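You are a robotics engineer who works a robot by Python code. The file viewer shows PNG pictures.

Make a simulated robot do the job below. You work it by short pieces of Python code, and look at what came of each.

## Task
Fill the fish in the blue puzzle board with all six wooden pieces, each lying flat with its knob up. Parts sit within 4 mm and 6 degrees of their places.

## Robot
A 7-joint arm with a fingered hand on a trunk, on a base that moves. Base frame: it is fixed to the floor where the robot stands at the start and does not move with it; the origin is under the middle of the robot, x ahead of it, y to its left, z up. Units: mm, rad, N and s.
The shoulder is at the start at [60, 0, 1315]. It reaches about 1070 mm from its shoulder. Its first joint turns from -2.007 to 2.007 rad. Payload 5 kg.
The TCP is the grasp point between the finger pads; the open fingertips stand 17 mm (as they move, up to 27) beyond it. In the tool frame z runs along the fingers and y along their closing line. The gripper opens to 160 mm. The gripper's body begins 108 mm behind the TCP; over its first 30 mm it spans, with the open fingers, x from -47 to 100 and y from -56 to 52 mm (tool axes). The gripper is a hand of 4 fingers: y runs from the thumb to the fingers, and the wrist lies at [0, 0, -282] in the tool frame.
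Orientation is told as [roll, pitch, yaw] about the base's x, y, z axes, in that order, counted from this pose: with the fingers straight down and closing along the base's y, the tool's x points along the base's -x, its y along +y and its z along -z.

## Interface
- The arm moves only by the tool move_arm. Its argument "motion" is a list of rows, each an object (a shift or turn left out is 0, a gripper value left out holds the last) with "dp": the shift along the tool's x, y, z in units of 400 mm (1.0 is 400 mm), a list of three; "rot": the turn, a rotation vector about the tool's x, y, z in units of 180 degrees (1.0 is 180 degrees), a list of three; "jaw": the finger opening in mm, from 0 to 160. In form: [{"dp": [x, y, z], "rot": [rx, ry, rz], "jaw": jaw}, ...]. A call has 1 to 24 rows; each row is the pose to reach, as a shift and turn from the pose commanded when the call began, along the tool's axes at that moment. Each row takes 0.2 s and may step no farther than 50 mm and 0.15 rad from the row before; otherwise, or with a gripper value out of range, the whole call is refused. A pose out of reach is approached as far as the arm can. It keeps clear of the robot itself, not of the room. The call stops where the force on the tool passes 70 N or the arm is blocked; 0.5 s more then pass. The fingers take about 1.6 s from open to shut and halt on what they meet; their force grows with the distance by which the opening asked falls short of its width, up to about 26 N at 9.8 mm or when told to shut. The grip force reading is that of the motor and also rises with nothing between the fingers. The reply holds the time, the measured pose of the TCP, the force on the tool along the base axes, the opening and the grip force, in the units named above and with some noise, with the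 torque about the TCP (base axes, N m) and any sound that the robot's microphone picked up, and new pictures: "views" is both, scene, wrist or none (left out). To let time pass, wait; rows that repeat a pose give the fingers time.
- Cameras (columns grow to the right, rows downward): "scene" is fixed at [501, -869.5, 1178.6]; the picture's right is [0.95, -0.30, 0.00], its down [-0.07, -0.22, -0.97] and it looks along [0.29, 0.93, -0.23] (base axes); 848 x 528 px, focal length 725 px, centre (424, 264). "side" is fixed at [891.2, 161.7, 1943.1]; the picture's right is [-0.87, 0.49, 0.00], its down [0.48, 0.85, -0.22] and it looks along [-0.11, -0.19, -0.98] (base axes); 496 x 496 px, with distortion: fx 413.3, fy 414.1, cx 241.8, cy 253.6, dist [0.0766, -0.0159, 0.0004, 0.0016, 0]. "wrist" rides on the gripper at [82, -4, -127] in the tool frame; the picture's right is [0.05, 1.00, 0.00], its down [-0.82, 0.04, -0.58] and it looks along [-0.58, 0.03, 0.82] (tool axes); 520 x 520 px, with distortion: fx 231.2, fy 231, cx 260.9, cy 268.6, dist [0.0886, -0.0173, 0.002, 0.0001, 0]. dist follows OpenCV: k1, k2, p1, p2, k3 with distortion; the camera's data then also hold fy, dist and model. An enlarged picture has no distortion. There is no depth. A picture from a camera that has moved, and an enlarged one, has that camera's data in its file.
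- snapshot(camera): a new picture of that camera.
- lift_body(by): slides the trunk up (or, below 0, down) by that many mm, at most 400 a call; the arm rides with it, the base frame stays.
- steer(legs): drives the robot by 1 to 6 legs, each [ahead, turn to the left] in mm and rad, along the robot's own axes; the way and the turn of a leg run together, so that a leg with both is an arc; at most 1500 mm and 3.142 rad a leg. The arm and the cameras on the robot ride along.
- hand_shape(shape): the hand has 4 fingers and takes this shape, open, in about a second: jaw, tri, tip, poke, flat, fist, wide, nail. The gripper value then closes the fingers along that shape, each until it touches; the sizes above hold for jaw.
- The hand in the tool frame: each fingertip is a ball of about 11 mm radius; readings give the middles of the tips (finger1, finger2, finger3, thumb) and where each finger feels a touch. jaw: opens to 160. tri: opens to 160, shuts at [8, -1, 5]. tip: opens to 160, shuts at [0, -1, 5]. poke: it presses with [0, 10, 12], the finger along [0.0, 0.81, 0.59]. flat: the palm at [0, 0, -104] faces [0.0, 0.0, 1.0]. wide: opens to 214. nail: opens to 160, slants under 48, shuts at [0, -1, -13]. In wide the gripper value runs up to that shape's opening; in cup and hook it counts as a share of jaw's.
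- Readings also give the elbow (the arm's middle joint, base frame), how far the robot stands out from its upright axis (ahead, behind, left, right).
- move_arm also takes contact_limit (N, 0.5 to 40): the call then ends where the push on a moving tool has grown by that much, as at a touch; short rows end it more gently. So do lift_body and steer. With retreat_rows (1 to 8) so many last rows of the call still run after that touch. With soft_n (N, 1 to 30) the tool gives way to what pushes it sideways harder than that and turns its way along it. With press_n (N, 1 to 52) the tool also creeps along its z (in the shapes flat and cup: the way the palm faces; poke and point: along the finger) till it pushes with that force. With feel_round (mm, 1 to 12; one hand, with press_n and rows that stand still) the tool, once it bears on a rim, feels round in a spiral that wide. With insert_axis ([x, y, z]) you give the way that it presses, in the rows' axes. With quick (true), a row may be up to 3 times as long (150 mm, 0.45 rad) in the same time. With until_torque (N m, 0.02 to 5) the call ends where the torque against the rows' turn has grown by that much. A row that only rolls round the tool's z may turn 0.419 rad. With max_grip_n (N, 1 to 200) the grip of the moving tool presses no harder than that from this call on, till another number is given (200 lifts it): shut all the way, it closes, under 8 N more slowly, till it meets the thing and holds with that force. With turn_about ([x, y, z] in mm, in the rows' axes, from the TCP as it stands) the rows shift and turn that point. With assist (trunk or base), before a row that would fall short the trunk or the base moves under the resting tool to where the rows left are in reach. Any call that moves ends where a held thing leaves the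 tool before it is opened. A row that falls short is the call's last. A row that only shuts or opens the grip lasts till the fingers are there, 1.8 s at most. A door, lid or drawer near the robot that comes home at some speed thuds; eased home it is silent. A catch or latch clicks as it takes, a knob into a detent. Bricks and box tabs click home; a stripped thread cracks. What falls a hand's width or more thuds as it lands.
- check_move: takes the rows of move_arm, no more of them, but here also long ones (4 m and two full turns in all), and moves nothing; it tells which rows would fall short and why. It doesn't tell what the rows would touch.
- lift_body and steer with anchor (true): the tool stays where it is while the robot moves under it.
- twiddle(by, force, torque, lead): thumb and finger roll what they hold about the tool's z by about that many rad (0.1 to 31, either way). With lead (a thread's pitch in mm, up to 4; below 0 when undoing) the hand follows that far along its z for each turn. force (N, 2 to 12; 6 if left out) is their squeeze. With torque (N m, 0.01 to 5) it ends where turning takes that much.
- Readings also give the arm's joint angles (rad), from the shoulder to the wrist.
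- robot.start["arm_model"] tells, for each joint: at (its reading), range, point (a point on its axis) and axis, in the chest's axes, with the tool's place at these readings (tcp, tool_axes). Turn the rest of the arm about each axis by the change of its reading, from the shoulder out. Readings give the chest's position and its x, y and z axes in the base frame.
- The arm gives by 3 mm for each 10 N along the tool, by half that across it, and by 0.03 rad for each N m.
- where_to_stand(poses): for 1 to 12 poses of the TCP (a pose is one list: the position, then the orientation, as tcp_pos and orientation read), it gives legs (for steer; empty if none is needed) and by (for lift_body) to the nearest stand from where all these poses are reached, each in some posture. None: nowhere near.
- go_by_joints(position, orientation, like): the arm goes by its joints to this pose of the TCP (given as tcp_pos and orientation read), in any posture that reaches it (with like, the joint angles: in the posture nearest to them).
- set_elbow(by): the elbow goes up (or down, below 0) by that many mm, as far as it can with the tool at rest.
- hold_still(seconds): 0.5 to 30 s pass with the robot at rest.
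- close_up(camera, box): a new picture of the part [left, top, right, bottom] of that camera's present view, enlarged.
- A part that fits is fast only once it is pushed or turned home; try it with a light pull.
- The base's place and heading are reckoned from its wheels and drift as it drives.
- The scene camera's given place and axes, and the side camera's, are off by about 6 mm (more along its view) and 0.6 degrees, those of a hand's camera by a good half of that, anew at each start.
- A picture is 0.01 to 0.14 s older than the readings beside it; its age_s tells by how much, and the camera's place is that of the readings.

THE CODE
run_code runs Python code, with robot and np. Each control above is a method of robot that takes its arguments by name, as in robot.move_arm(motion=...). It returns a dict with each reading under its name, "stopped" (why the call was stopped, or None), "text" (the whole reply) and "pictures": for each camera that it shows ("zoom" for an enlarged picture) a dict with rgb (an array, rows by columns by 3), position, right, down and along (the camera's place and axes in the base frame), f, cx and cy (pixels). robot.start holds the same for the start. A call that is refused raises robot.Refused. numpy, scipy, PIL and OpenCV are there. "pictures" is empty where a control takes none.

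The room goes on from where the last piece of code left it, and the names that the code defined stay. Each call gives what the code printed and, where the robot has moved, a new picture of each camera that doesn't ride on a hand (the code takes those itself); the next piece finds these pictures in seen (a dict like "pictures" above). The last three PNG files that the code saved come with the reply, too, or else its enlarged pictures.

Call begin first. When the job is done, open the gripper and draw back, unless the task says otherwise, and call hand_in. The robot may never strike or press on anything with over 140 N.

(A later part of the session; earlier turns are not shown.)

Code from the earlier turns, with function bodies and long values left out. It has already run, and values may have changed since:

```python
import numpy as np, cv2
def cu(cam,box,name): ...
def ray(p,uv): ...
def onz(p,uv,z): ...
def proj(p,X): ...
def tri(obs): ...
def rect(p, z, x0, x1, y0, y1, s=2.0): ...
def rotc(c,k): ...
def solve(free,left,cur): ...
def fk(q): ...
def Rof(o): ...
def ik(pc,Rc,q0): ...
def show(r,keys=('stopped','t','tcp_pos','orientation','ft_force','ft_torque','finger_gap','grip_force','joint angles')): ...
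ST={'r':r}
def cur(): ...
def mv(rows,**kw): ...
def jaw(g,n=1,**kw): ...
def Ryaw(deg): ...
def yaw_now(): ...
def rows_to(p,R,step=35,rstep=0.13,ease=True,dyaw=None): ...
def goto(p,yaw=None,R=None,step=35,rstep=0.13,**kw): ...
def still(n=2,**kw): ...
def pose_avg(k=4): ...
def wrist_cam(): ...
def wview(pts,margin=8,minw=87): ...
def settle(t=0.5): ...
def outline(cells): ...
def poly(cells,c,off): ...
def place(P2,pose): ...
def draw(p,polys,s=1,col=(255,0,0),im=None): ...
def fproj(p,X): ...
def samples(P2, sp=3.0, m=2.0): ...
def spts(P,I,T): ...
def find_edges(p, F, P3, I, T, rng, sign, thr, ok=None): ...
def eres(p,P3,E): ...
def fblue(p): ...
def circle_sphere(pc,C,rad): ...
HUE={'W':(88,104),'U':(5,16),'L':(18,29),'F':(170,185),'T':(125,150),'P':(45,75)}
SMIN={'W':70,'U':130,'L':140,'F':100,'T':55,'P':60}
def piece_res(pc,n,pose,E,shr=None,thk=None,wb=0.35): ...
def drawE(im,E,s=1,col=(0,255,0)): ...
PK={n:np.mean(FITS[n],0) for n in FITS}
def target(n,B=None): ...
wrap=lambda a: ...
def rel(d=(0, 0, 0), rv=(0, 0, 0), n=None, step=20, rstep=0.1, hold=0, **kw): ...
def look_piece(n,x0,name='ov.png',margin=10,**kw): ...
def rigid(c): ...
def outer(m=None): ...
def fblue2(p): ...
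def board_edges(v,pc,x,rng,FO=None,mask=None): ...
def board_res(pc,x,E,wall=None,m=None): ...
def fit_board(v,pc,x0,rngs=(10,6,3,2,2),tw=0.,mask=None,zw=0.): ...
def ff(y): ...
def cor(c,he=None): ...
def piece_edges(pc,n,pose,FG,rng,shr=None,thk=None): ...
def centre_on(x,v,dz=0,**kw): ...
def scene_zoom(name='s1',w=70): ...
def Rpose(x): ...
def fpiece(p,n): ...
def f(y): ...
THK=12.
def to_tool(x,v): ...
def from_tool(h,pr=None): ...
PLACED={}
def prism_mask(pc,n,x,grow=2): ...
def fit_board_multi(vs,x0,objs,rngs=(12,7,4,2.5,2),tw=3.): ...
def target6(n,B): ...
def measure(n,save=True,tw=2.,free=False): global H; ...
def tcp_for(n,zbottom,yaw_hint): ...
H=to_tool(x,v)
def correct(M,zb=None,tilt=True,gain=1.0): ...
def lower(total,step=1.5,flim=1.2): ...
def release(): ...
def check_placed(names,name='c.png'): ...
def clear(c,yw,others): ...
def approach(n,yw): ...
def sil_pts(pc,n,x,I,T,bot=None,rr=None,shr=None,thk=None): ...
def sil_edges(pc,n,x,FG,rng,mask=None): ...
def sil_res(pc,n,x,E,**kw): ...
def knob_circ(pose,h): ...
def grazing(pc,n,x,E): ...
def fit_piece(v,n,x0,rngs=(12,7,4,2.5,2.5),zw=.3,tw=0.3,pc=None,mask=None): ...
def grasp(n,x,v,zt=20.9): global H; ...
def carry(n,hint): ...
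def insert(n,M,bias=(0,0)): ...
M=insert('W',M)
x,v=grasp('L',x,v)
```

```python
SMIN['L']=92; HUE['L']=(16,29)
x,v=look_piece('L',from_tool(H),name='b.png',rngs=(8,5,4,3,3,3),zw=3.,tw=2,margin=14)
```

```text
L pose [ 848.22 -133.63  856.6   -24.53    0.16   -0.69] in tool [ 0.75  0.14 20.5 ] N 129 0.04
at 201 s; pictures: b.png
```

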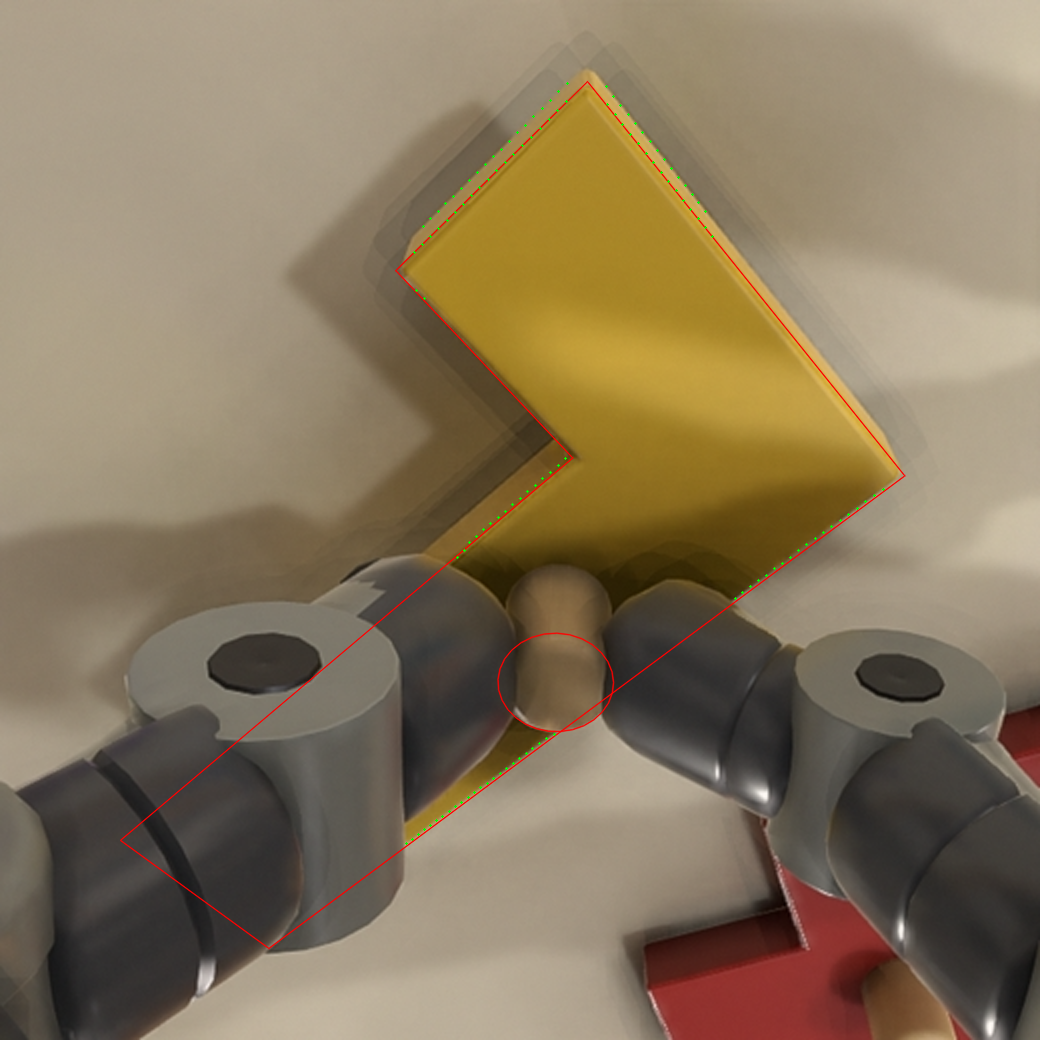

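```python
H=to_tool(x,v); SMIN['L']=135; HUE['L']=(18,29)
M=carry('L',45)
```

```text
[973.94029165 261.12083313 885.55386111] 45.212052796969516
{'stopped': None, 't': 208.8, 'tcp_pos': [973.9, 260.8, 885.5], 'orientation': [-0.002, 0.001, 0.792], 'ft_force': [-0.2, -0.8, -0.2], 'ft_torque': [0.01, 0.03, 0.0], 'finger_gap': 9.4, 'grip_force': 10.4, 'joint angles': [0.014, 0.963, 0.354, 1.187, -0.675, 1.229, -2.34]}
L err xy [0.43 0.66] bottom over rim 15.99 rot [0.26 0.   0.21] | in tool [ 0.66  0.01 20.25] dR [ 0.11  0.01 -0.07] N 106 0.11 | board [972.72 175.61 837.32  -0.14  -0.03   0.2 ] N 470 0.14
L err xy [-0.19  0.36] bottom over rim 8.33 rot [0.25 0.03 0.18] | in tool [ 0.7  -0.01 20.19] dR [ 0.1   0.04 -0.05] N 92 0.08 | board [972.47 176.28 837.23  -0.12  -0.03   0.2 ] N 452 0.15
L err xy [-0.15 -0.34] bottom over rim 5.06 rot [ 0.32  0.16 -0.26] | in tool [ 0.62  0.02 20.33] dR [ 0.06 -0.01 -0.07] N 82 0.04 | board [971.71 175.91 836.45  -0.13   0.04   0.06] N 455 0.14
[0.03, -0.57, -0.06]
at 211 s; pictures: scene, side, m1.png, m2.png
```

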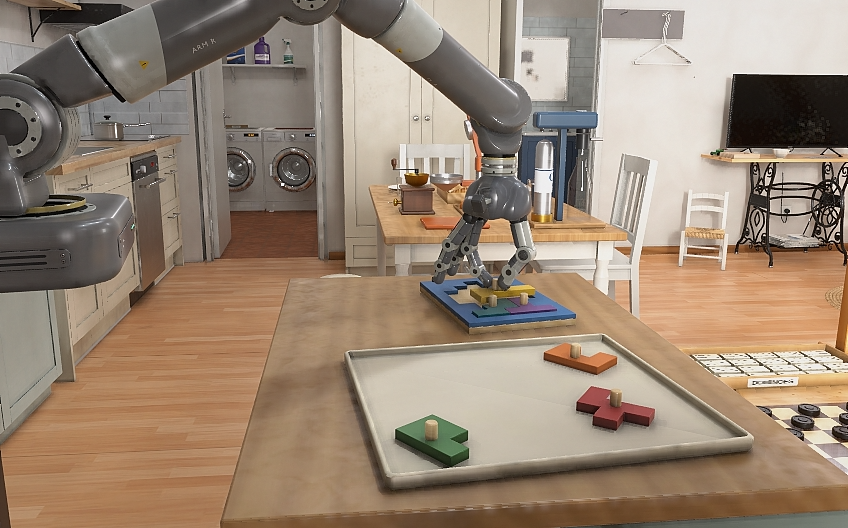

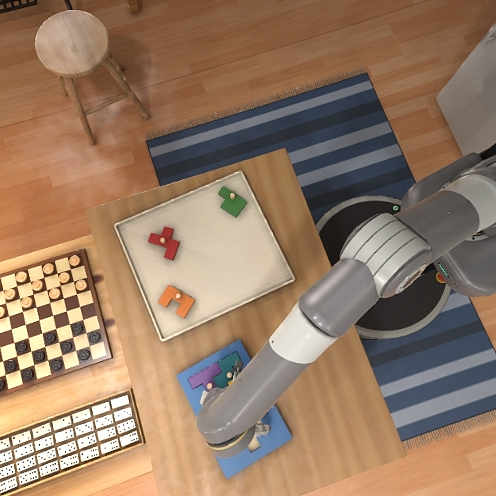

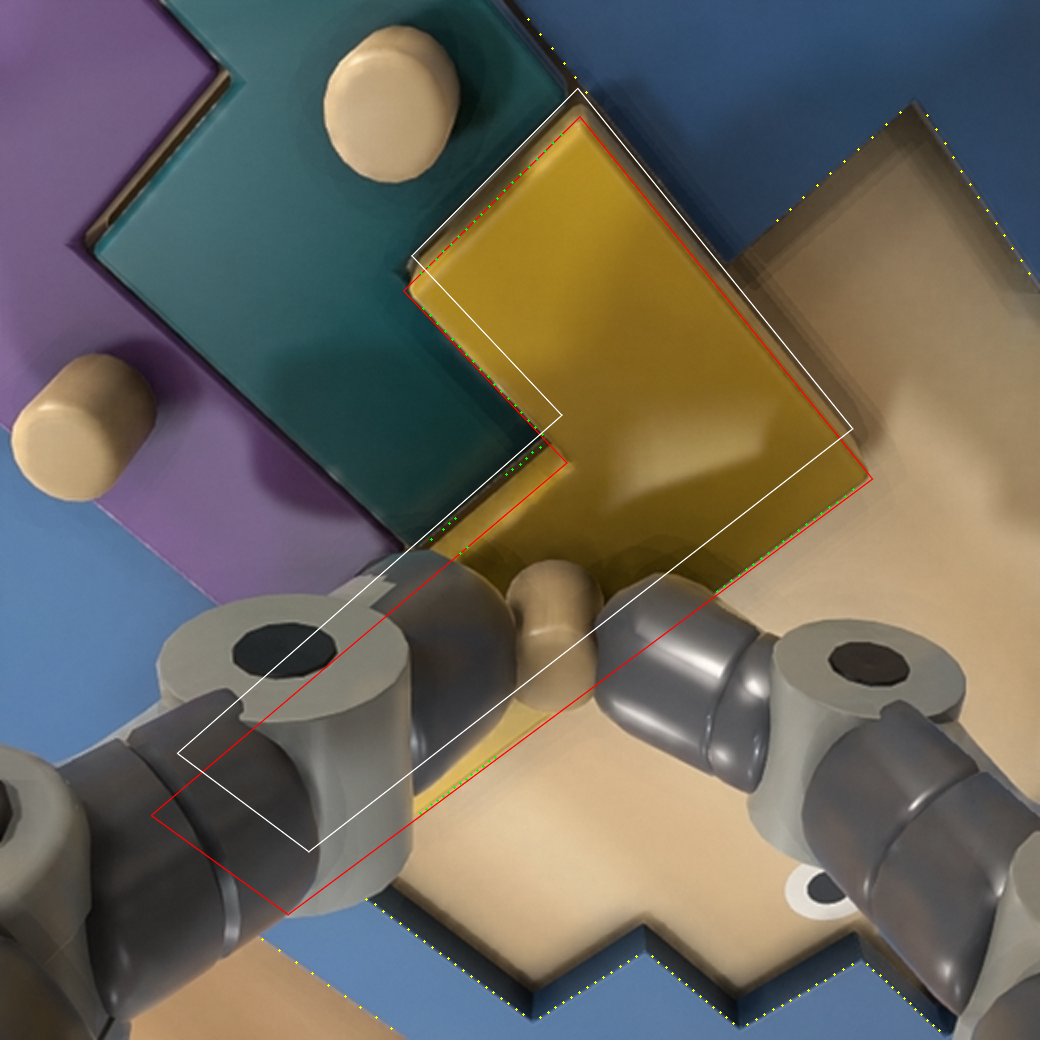

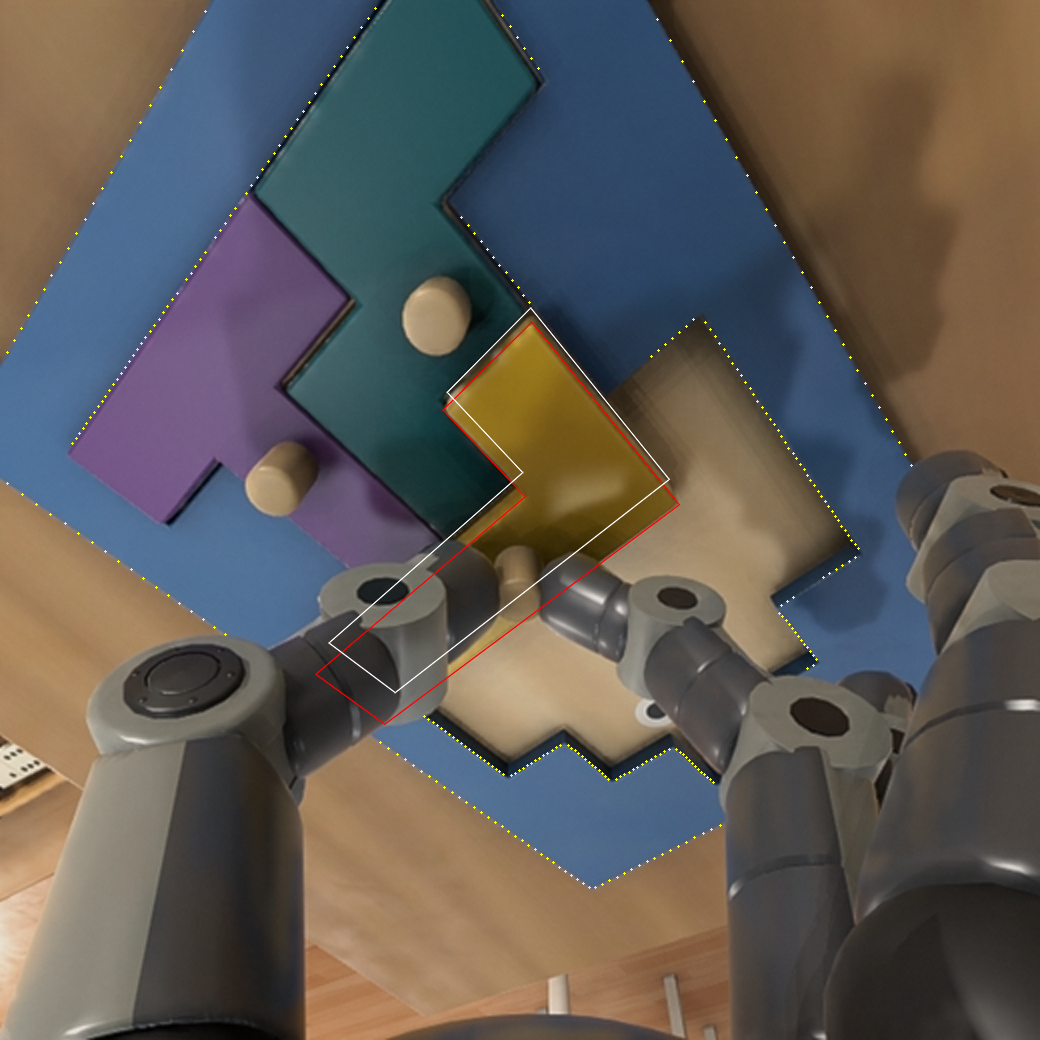

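```python
def insert(n,M,bias=(0,0),final=(0,0)):
    def corr(M,b,g=.7):
        M=dict(M); M['e']=M['e']-np.r_[b,0]; M['er']=M['er']*.6
        return correct(M,None,tilt=False,gain=g)
    for zb,b in ((1.6,bias),(-4.5,bias),(-10.,final)):
        for k in range(3):
            if np.abs(M['e'][:2]-b).max()>.4 or abs(M['er'][2])>.35:
                r=corr(M,b,.6); M=measure(n,save=False)
                if np.linalg.norm(r['mean force'])>1.2: print('force',r['mean force']); break
        s=lower(M['e'][2]-THK-zb,1.5 if zb>-5 else 1.0)
        M=measure(n,save=True)
        if np.linalg.norm(ST['r']['mean force'])>1.2 or np.abs(M['er'][:2]).max()>2: break
    return M
M=insert('L',M,bias=(0.1,1.3),final=(0,0)); a=scene_zoom()
```

```text
L err xy [0.06 0.85] bottom over rim 4.42 rot [ 0.33 -0.11 -0.36] | in tool [ 0.57  0.03 20.42] dR [ 0.05 -0.01 -0.07] N 82 0.02 | board [973.4  176.17 837.99  -0.02   0.05   0.34] N 420 0.15
L err xy [0.36 0.78] bottom over rim 5.55 rot [0.26 0.15 0.22] | in tool [ 0.67  0.   20.24] dR [ 0.1   0.02 -0.05] N 88 0.06 | board [971.62 175.07 836.6   -0.12  -0.06   0.02] N 456 0.15
L err xy [0.34 0.73] bottom over rim 5.59 rot [0.27 0.13 0.2 ] | in tool [ 0.69 -0.03 20.21] dR [ 0.11  0.   -0.03] N 87 0.08 | board [971.65 174.99 836.6   -0.11  -0.06   0.03] N 446 0.15
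down 1.5 z 873.3 F [-0.52  0.28  0.04] gap 9.4
down 3.0 z 870.9 F [-0.1   0.13 -0.34] gap 9.4
down 4.0 z 869.6 F [ 0.21  0.02 -0.37] gap 9.4
L err xy [0.72 1.14] bottom over rim 0.87 rot [0.34 0.23 0.26] | in tool [ 0.52  0.06 20.53] dR [ 0.03 -0.01 -0.09] N 75 0.01 | board [972.54 176.46 836.31  -0.11  -0.08  -0.03] N 375 0.09
L err xy [-0.15  0.78] bottom over rim 1.03 rot [ 0.36  0.22 -0.25] | in tool [ 0.51  0.05 20.53] dR [ 0.04 -0.03 -0.08] N 76 0.01 | board [972.49 176.29 836.38  -0.18   0.04   0.  ] N 390 0.10
L err xy [-0.16  0.8 ] bottom over rim 1.01 rot [ 0.34  0.2  -0.25] | in tool [ 0.51  0.05 20.52] dR [ 0.03 -0.   -0.08] N 79 0.01 | board [972.51 176.27 836.41  -0.18   0.04   0.04] N 393 0.10
L err xy [0.02 1.87] bottom over rim 1.42 rot [ 0.29 -0.08  0.14] | in tool [ 0.68  0.02 20.26] dR [ 0.09  0.02 -0.06] N 88 0.06 | board [973.26 175.53 837.14  -0.13  -0.01   0.26] N 429 0.16
down 1.5 z 869.6 F [ 0.05  0.28 -0.4 ] gap 8.7
down 3.0 z 868.1 F [ 0.33 -0.14 -0.55] gap 8.7
down 4.5 z 867.2 F [-0.25  0.3  -0.4 ] gap 8.7
down 5.9 z 866.2 F [ 0.11 -0.21 -0.71] gap 8.7
L err xy [0.7  2.36] bottom over rim -4.69 rot [0.46 0.01 0.08] | in tool [ 0.27 -0.39 20.48] dR [-0.02 -0.04  0.04] N 80 0.06 | board [972.93 175.34 838.49  -0.17  -0.05   0.21] N 408 0.18
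L err xy [-0.24  0.63] bottom over rim -5.02 rot [0.72 0.02 0.09] | in tool [ 0.54 -0.01 20.63] dR [-0.25 -0.21  0.03] N 106 0.07 | board [972.51 175.04 837.04  -0.18  -0.03   0.24] N 402 0.17
L err xy [-0.26  0.59] bottom over rim -5.03 rot [0.76 0.01 0.11] | in tool [ 0.57 -0.02 20.6 ] dR [-0.25 -0.25  0.02] N 108 0.08 | board [972.5  175.06 837.1   -0.19  -0.04   0.21] N 404 0.17
L err xy [-0.47 -0.3 ] bottom over rim -5.17 rot [ 0.44 -0.07 -0.01] | in tool [ 0.6  -0.01 20.48] dR [-0.   -0.07  0.12] N 61 0.06 | board [973.01 175.44 837.83  -0.17  -0.03   0.25] N 390 0.17
down 1.0 z 863.8 F [-0.34  0.1  -0.14] gap 8.7
down 2.0 z 862.7 F [ 0.11 -0.2  -0.26] gap 8.7
down 3.0 z 862.0 F [-0.15  0.15 -0.4 ] gap 8.7
down 4.0 z 861.8 F [0.41 0.65 1.99] gap 8.6
L err xy [-0.07 -0.34] bottom over rim -7.85 rot [ 0.61 -0.14  0.29] | in tool [ 0.75  0.06 20.28] dR [-0.16 -0.17 -0.12] N 93 0.21 | board [973.46 175.27 837.57  -0.11  -0.14   0.32] N 371 0.18
at 231 s; pictures: scene, side, m1.png, m2.png, s1.png
```

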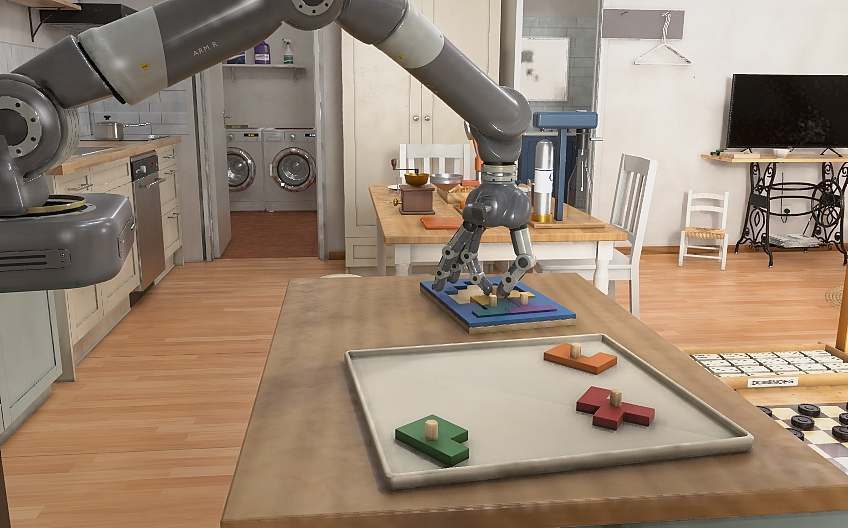

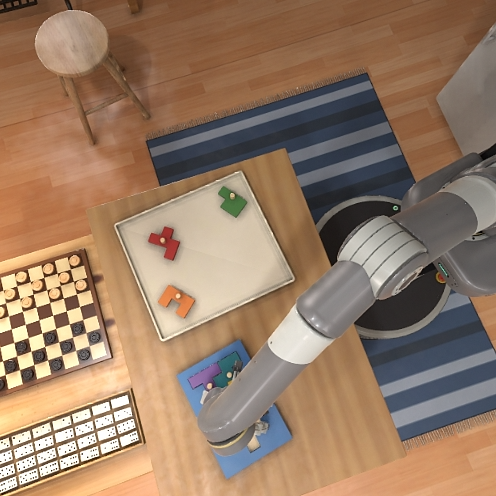

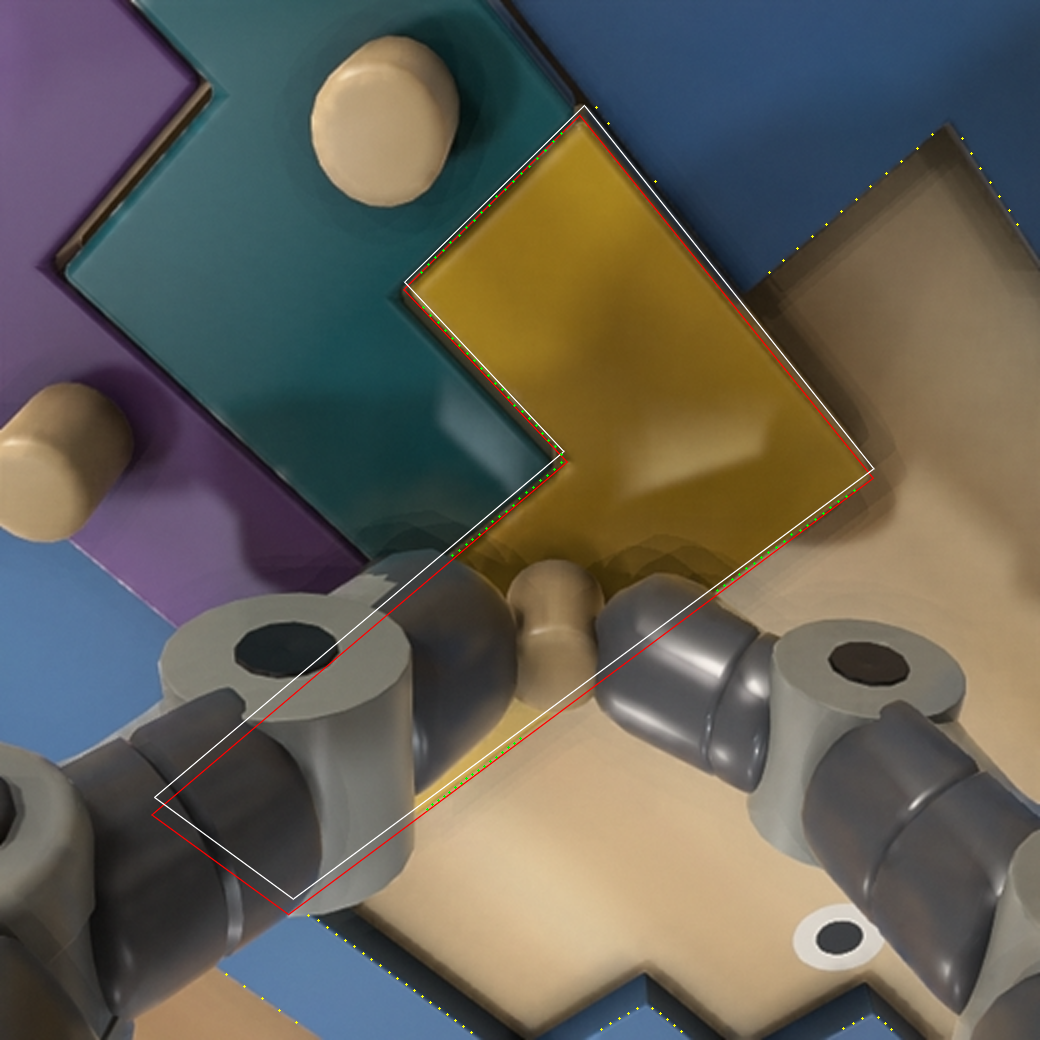

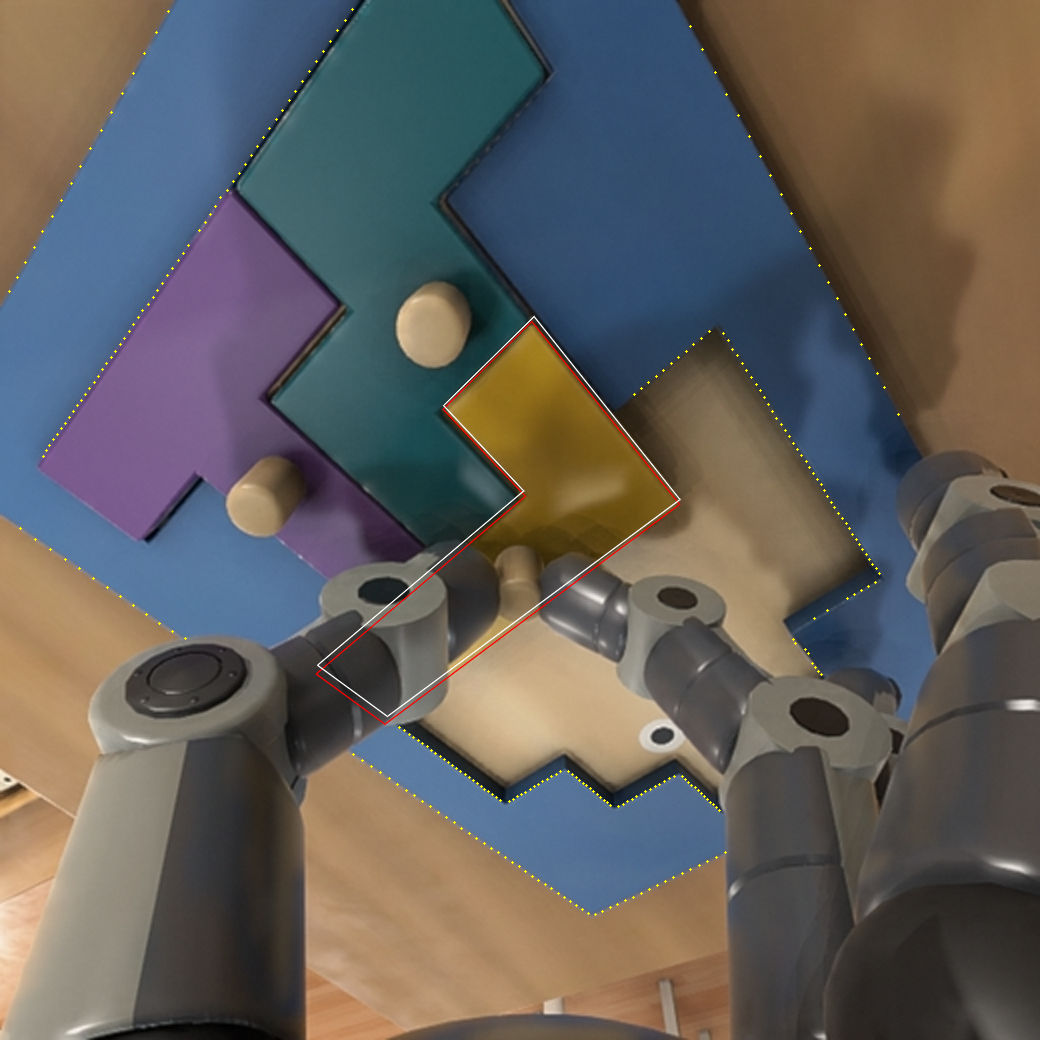

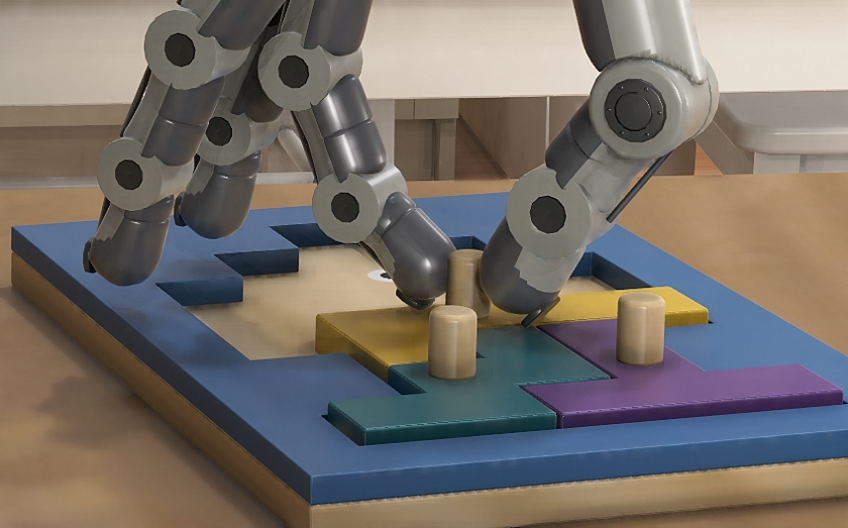

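```python
r=rel((0,0,0.6)); r=release(); r=jaw(90,2); r=settle(); PLACED['L']=target('L')+[0,0,4,0]; B=check_placed('TWL')
x,v=approach('F',22); a=scene_zoom()
```

```text
opened 14.3 0.1 [-0.2, -0.2, 0.1] [[30.0, 95.2, 5.2], [-0.5, 16.7, 6.7], [-29.7, 95.1, 3.9], [0.5, -20.1, 4.2]]
board [973.   176.41 836.61  -0.1    0.09   0.  ] 579 0.12
T off [-0.17 -0.59  4.41] rot [-0.05 -0.04 -0.17] 171 0.19
W off [0.61 0.46 4.14] rot [-0.42  0.01 -0.06] 202 0.25
L off [ 0.08 -0.2   4.07] rot [ 0.06  0.02 -0.14] 155 0.07
F pose [ 935.73 -189.2   835.3    42.84] in tool [-2.84 -0.95 82.09] N 215 0.22
F pose [ 936.39 -189.17  835.13   42.88] in tool [-0.68 -0.16 41.76] N 143 0.07
F pose [ 935.35 -189.52  835.08   42.93] in tool [ 1.09 -1.3  24.63] N 140 0.11
{'stopped': None, 't': 248.1, 'tcp_pos': [936.0, -187.8, 859.7], 'orientation': [-0.002, 0.006, 0.382], 'ft_force': [0.1, 0.0, 0.2], 'ft_torque': [-0.01, 0.03, -0.01], 'finger_gap': 29.4, 'grip_force': 0.1, 'joint angles': [0.578, 1.077, 0.237, 1.002, -0.599, 1.283, -2.667]}
at 248 s; pictures: scene, side, c.png, a.png, s1.png
```

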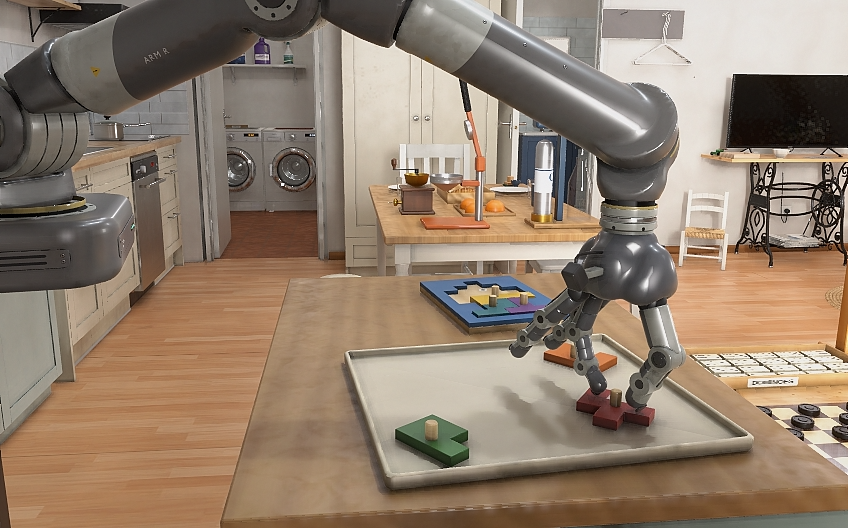

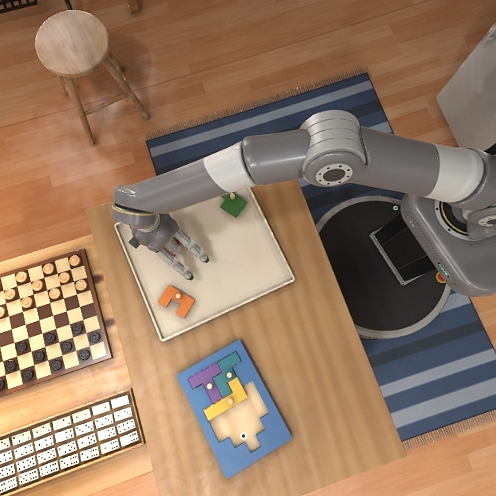

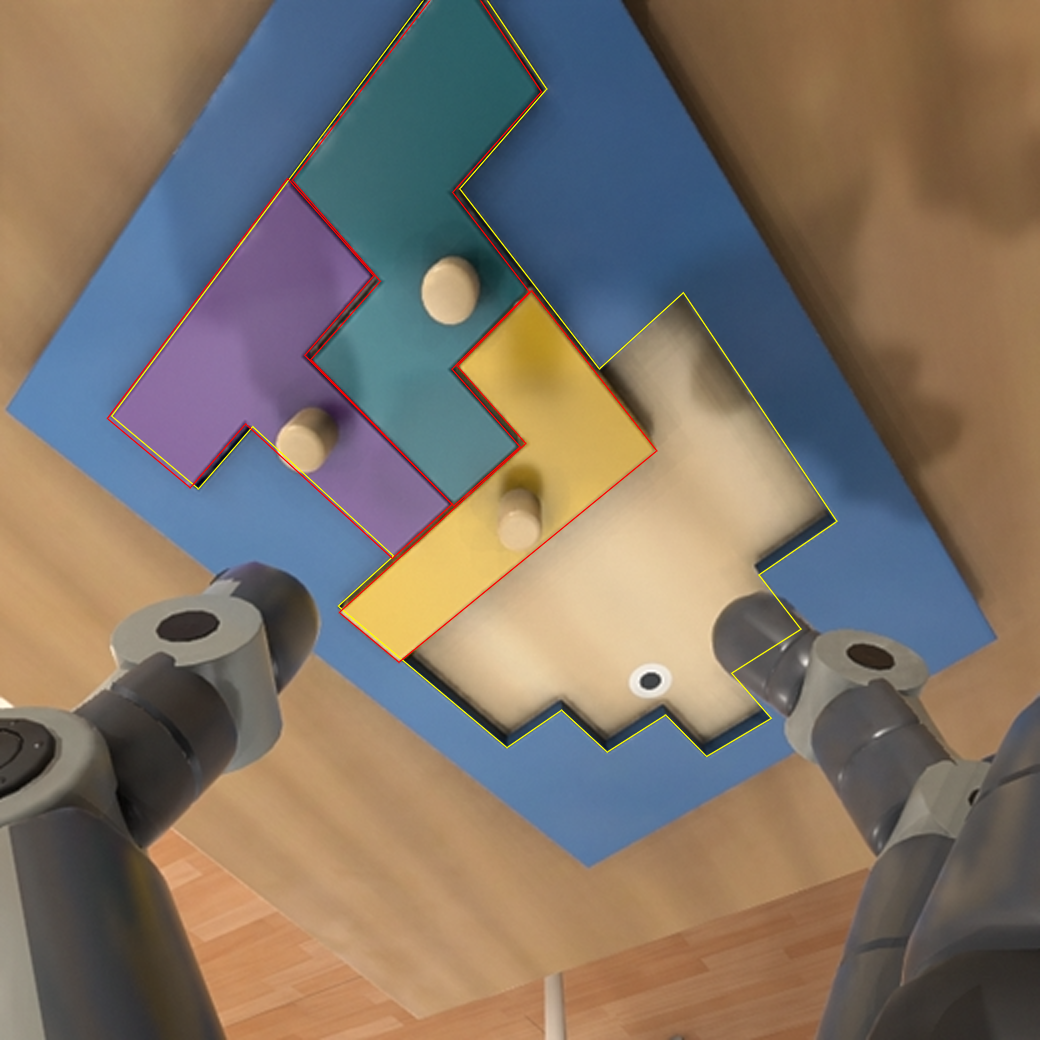

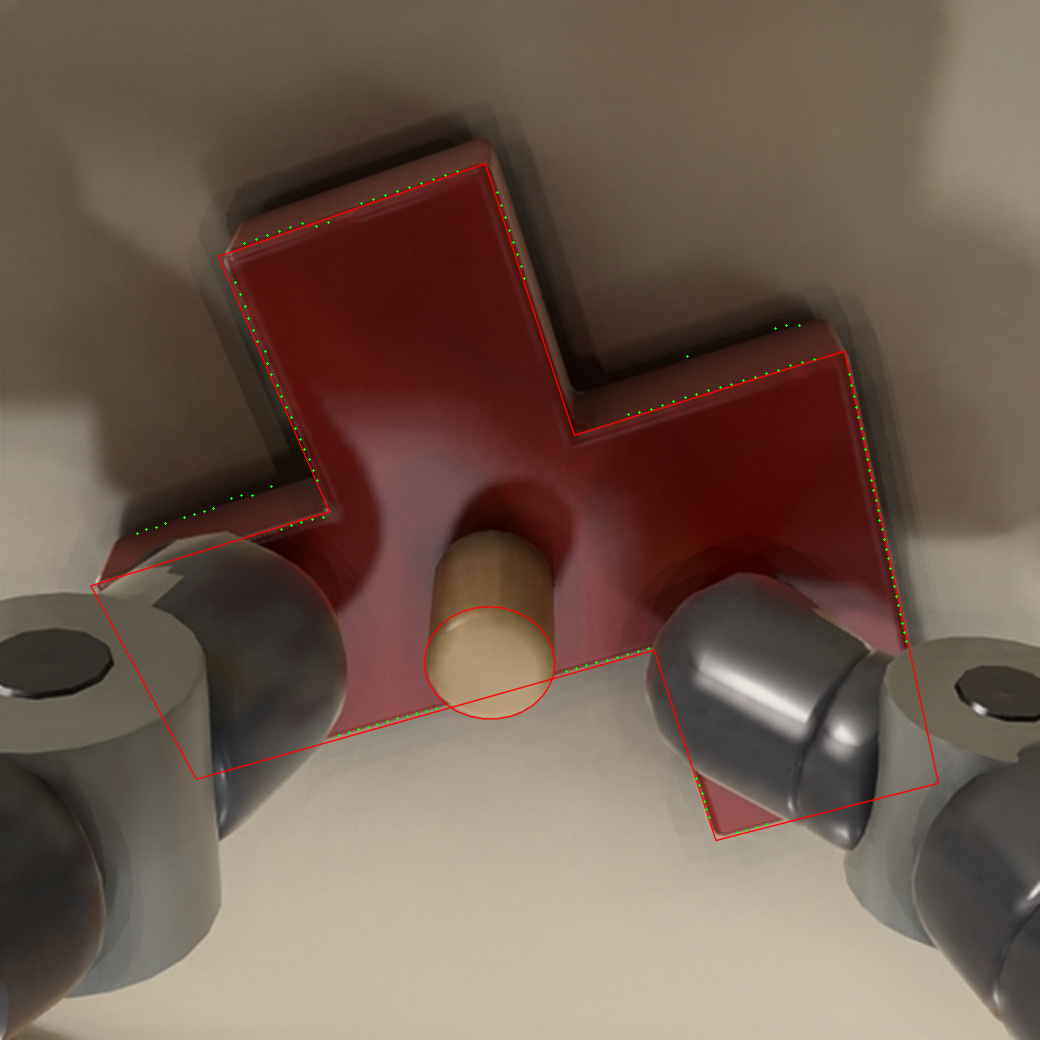

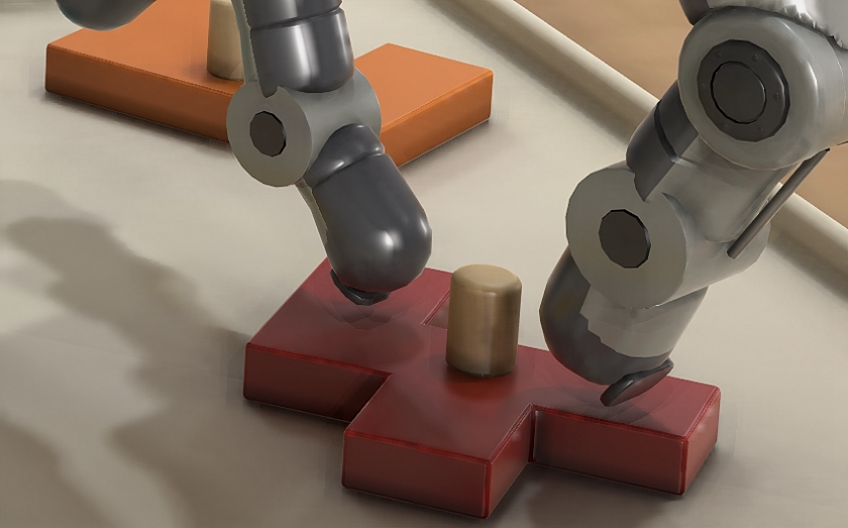

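```python
HUE['F']=(168,188); SMIN['F']=85
x,v=grasp('F',x,v); a=scene_zoom()
```

```text
F [-0.08, 0.09, -0.13] None
F pose [ 936.63 -189.02  836.58   42.89] in tool [ 0.54 -0.36 21.23] N 153 0.19
8.8 9.8 [None, [0.4, 6.0, 5.4], None, [-0.7, -7.7, 5.2]] [-0.22, 0.13, 0.25]
F pose [ 936.63 -189.27  836.7    44.53   -0.15   -0.06] in tool [ 0.63 -0.63 21.01] N 141 0.17
8.9 10.7 [None, [1.4, 5.7, 6.2], None, [0.5, -7.9, 5.1]] [-0.1, 0.27, -0.25]
F pose [ 936.23 -190.59  855.72   44.36   -0.12   -0.27] in tool [ 0.49 -0.51 21.09] N 150 0.18
at 254 s; pictures: scene, side, a.png, b.png, s1.png
```

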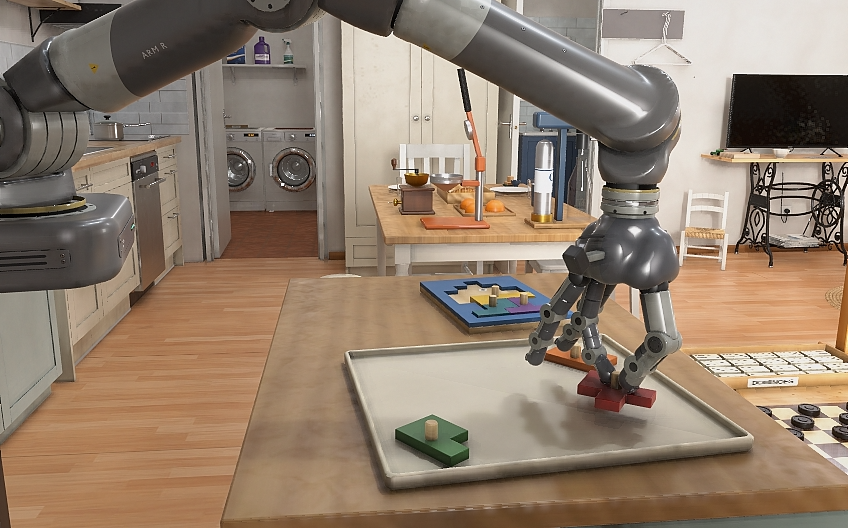

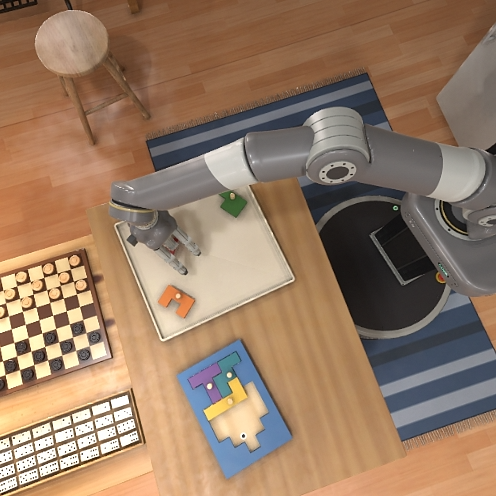

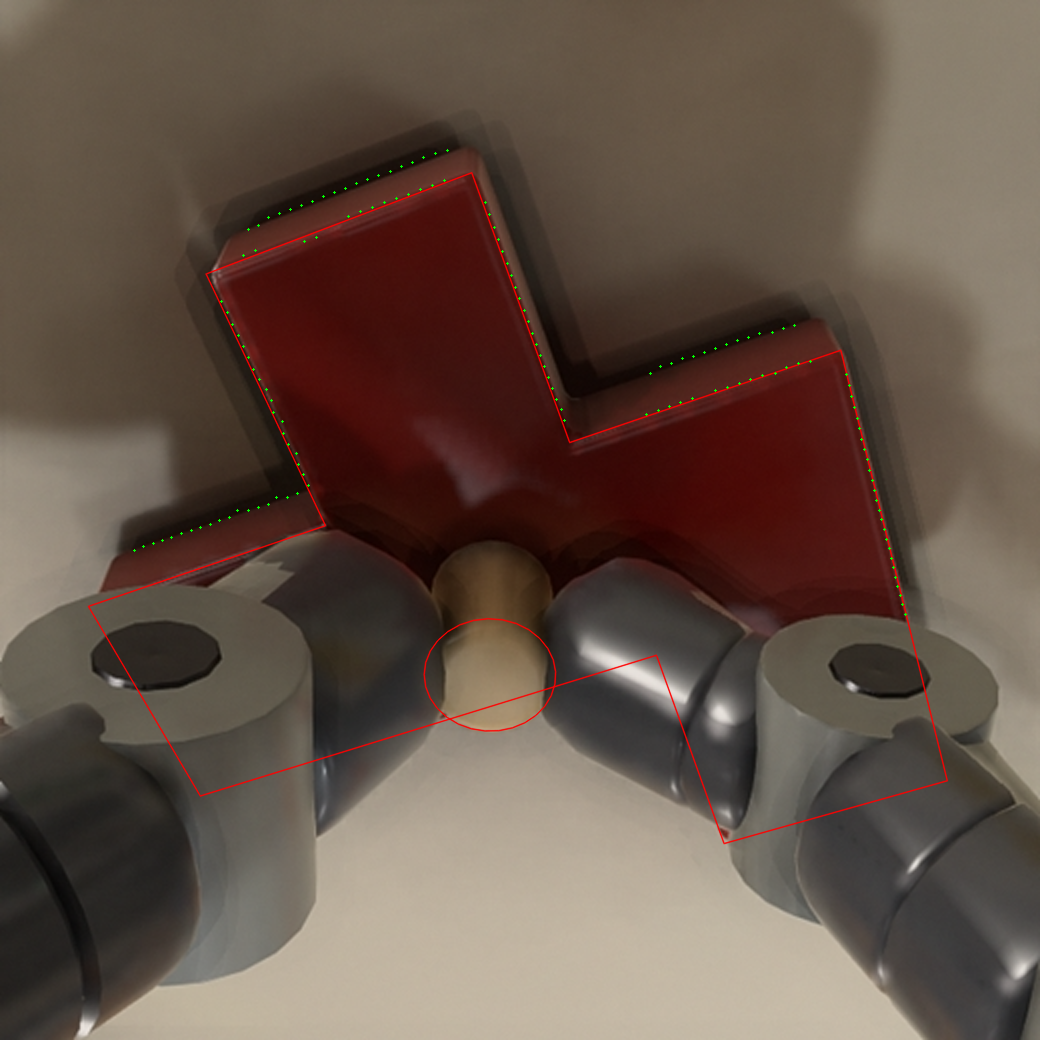

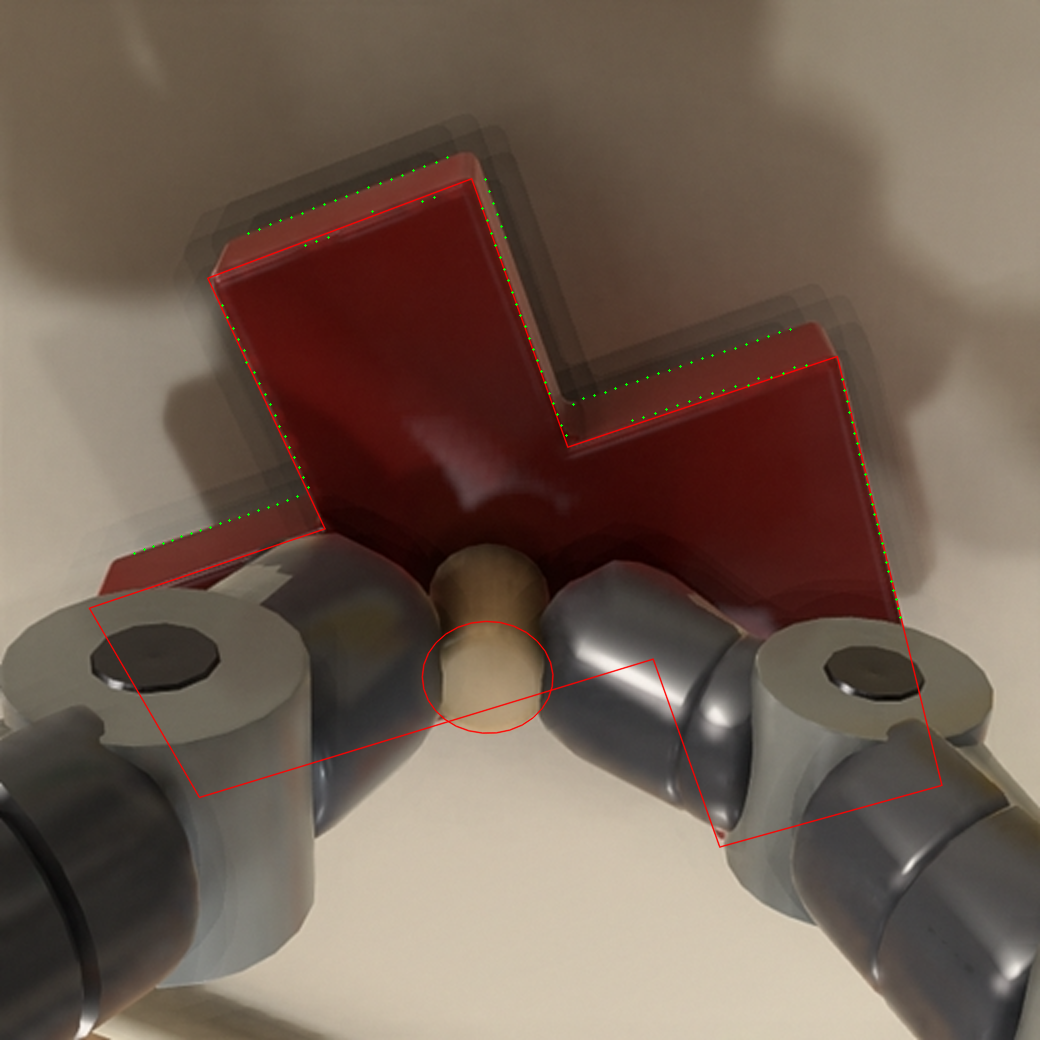

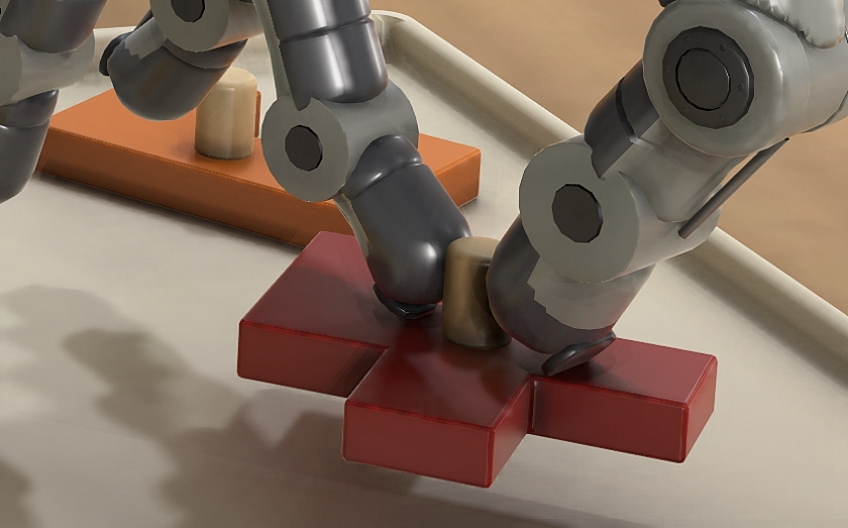

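```python
M=carry('F',-112)
```

```text
[973.84361002 344.0378328  886.14443821] -112.63682855419876
{'stopped': None, 't': 264.1, 'tcp_pos': [973.4, 343.8, 886.2], 'orientation': [-0.004, 0.0, -1.97], 'ft_force': [0.1, 0.7, 0.0], 'ft_torque': [0.0, -0.03, 0.02], 'finger_gap': 8.9, 'grip_force': 10.0, 'joint angles': [-0.393, 1.004, -0.192, 1.065, -0.173, 1.286, 0.239]}
F err xy [ 1.01 -0.2 ] bottom over rim 16.77 rot [-0.76  0.45 -0.05] | in tool [ 0.69 -0.59 20.61] dR [-0.13 -0.24 -0.2 ] N 167 0.12 | board [971.65 176.92 836.78  -0.14   0.02  -0.05] N 365 0.08
F err xy [-0.97  0.07] bottom over rim 7.24 rot [-0.18  0.17  0.73] | in tool [ 0.62 -0.78 20.93] dR [ 0.03 -0.38 -0.63] N 148 0.19 | board [971.02 176.83 836.46  -0.27  -0.04   0.05] N 338 0.09
F err xy [0.17 0.12] bottom over rim 5.36 rot [-0.11  0.25  0.18] | in tool [ 0.67 -0.76 20.79] dR [ 0.08 -0.32 -0.6 ] N 153 0.21 | board [971.66 177.35 836.6   -0.15  -0.01   0.05] N 316 0.08
[0.11, -0.01, -0.39]
at 267 s; pictures: scene, side, m1.png, m2.png
```

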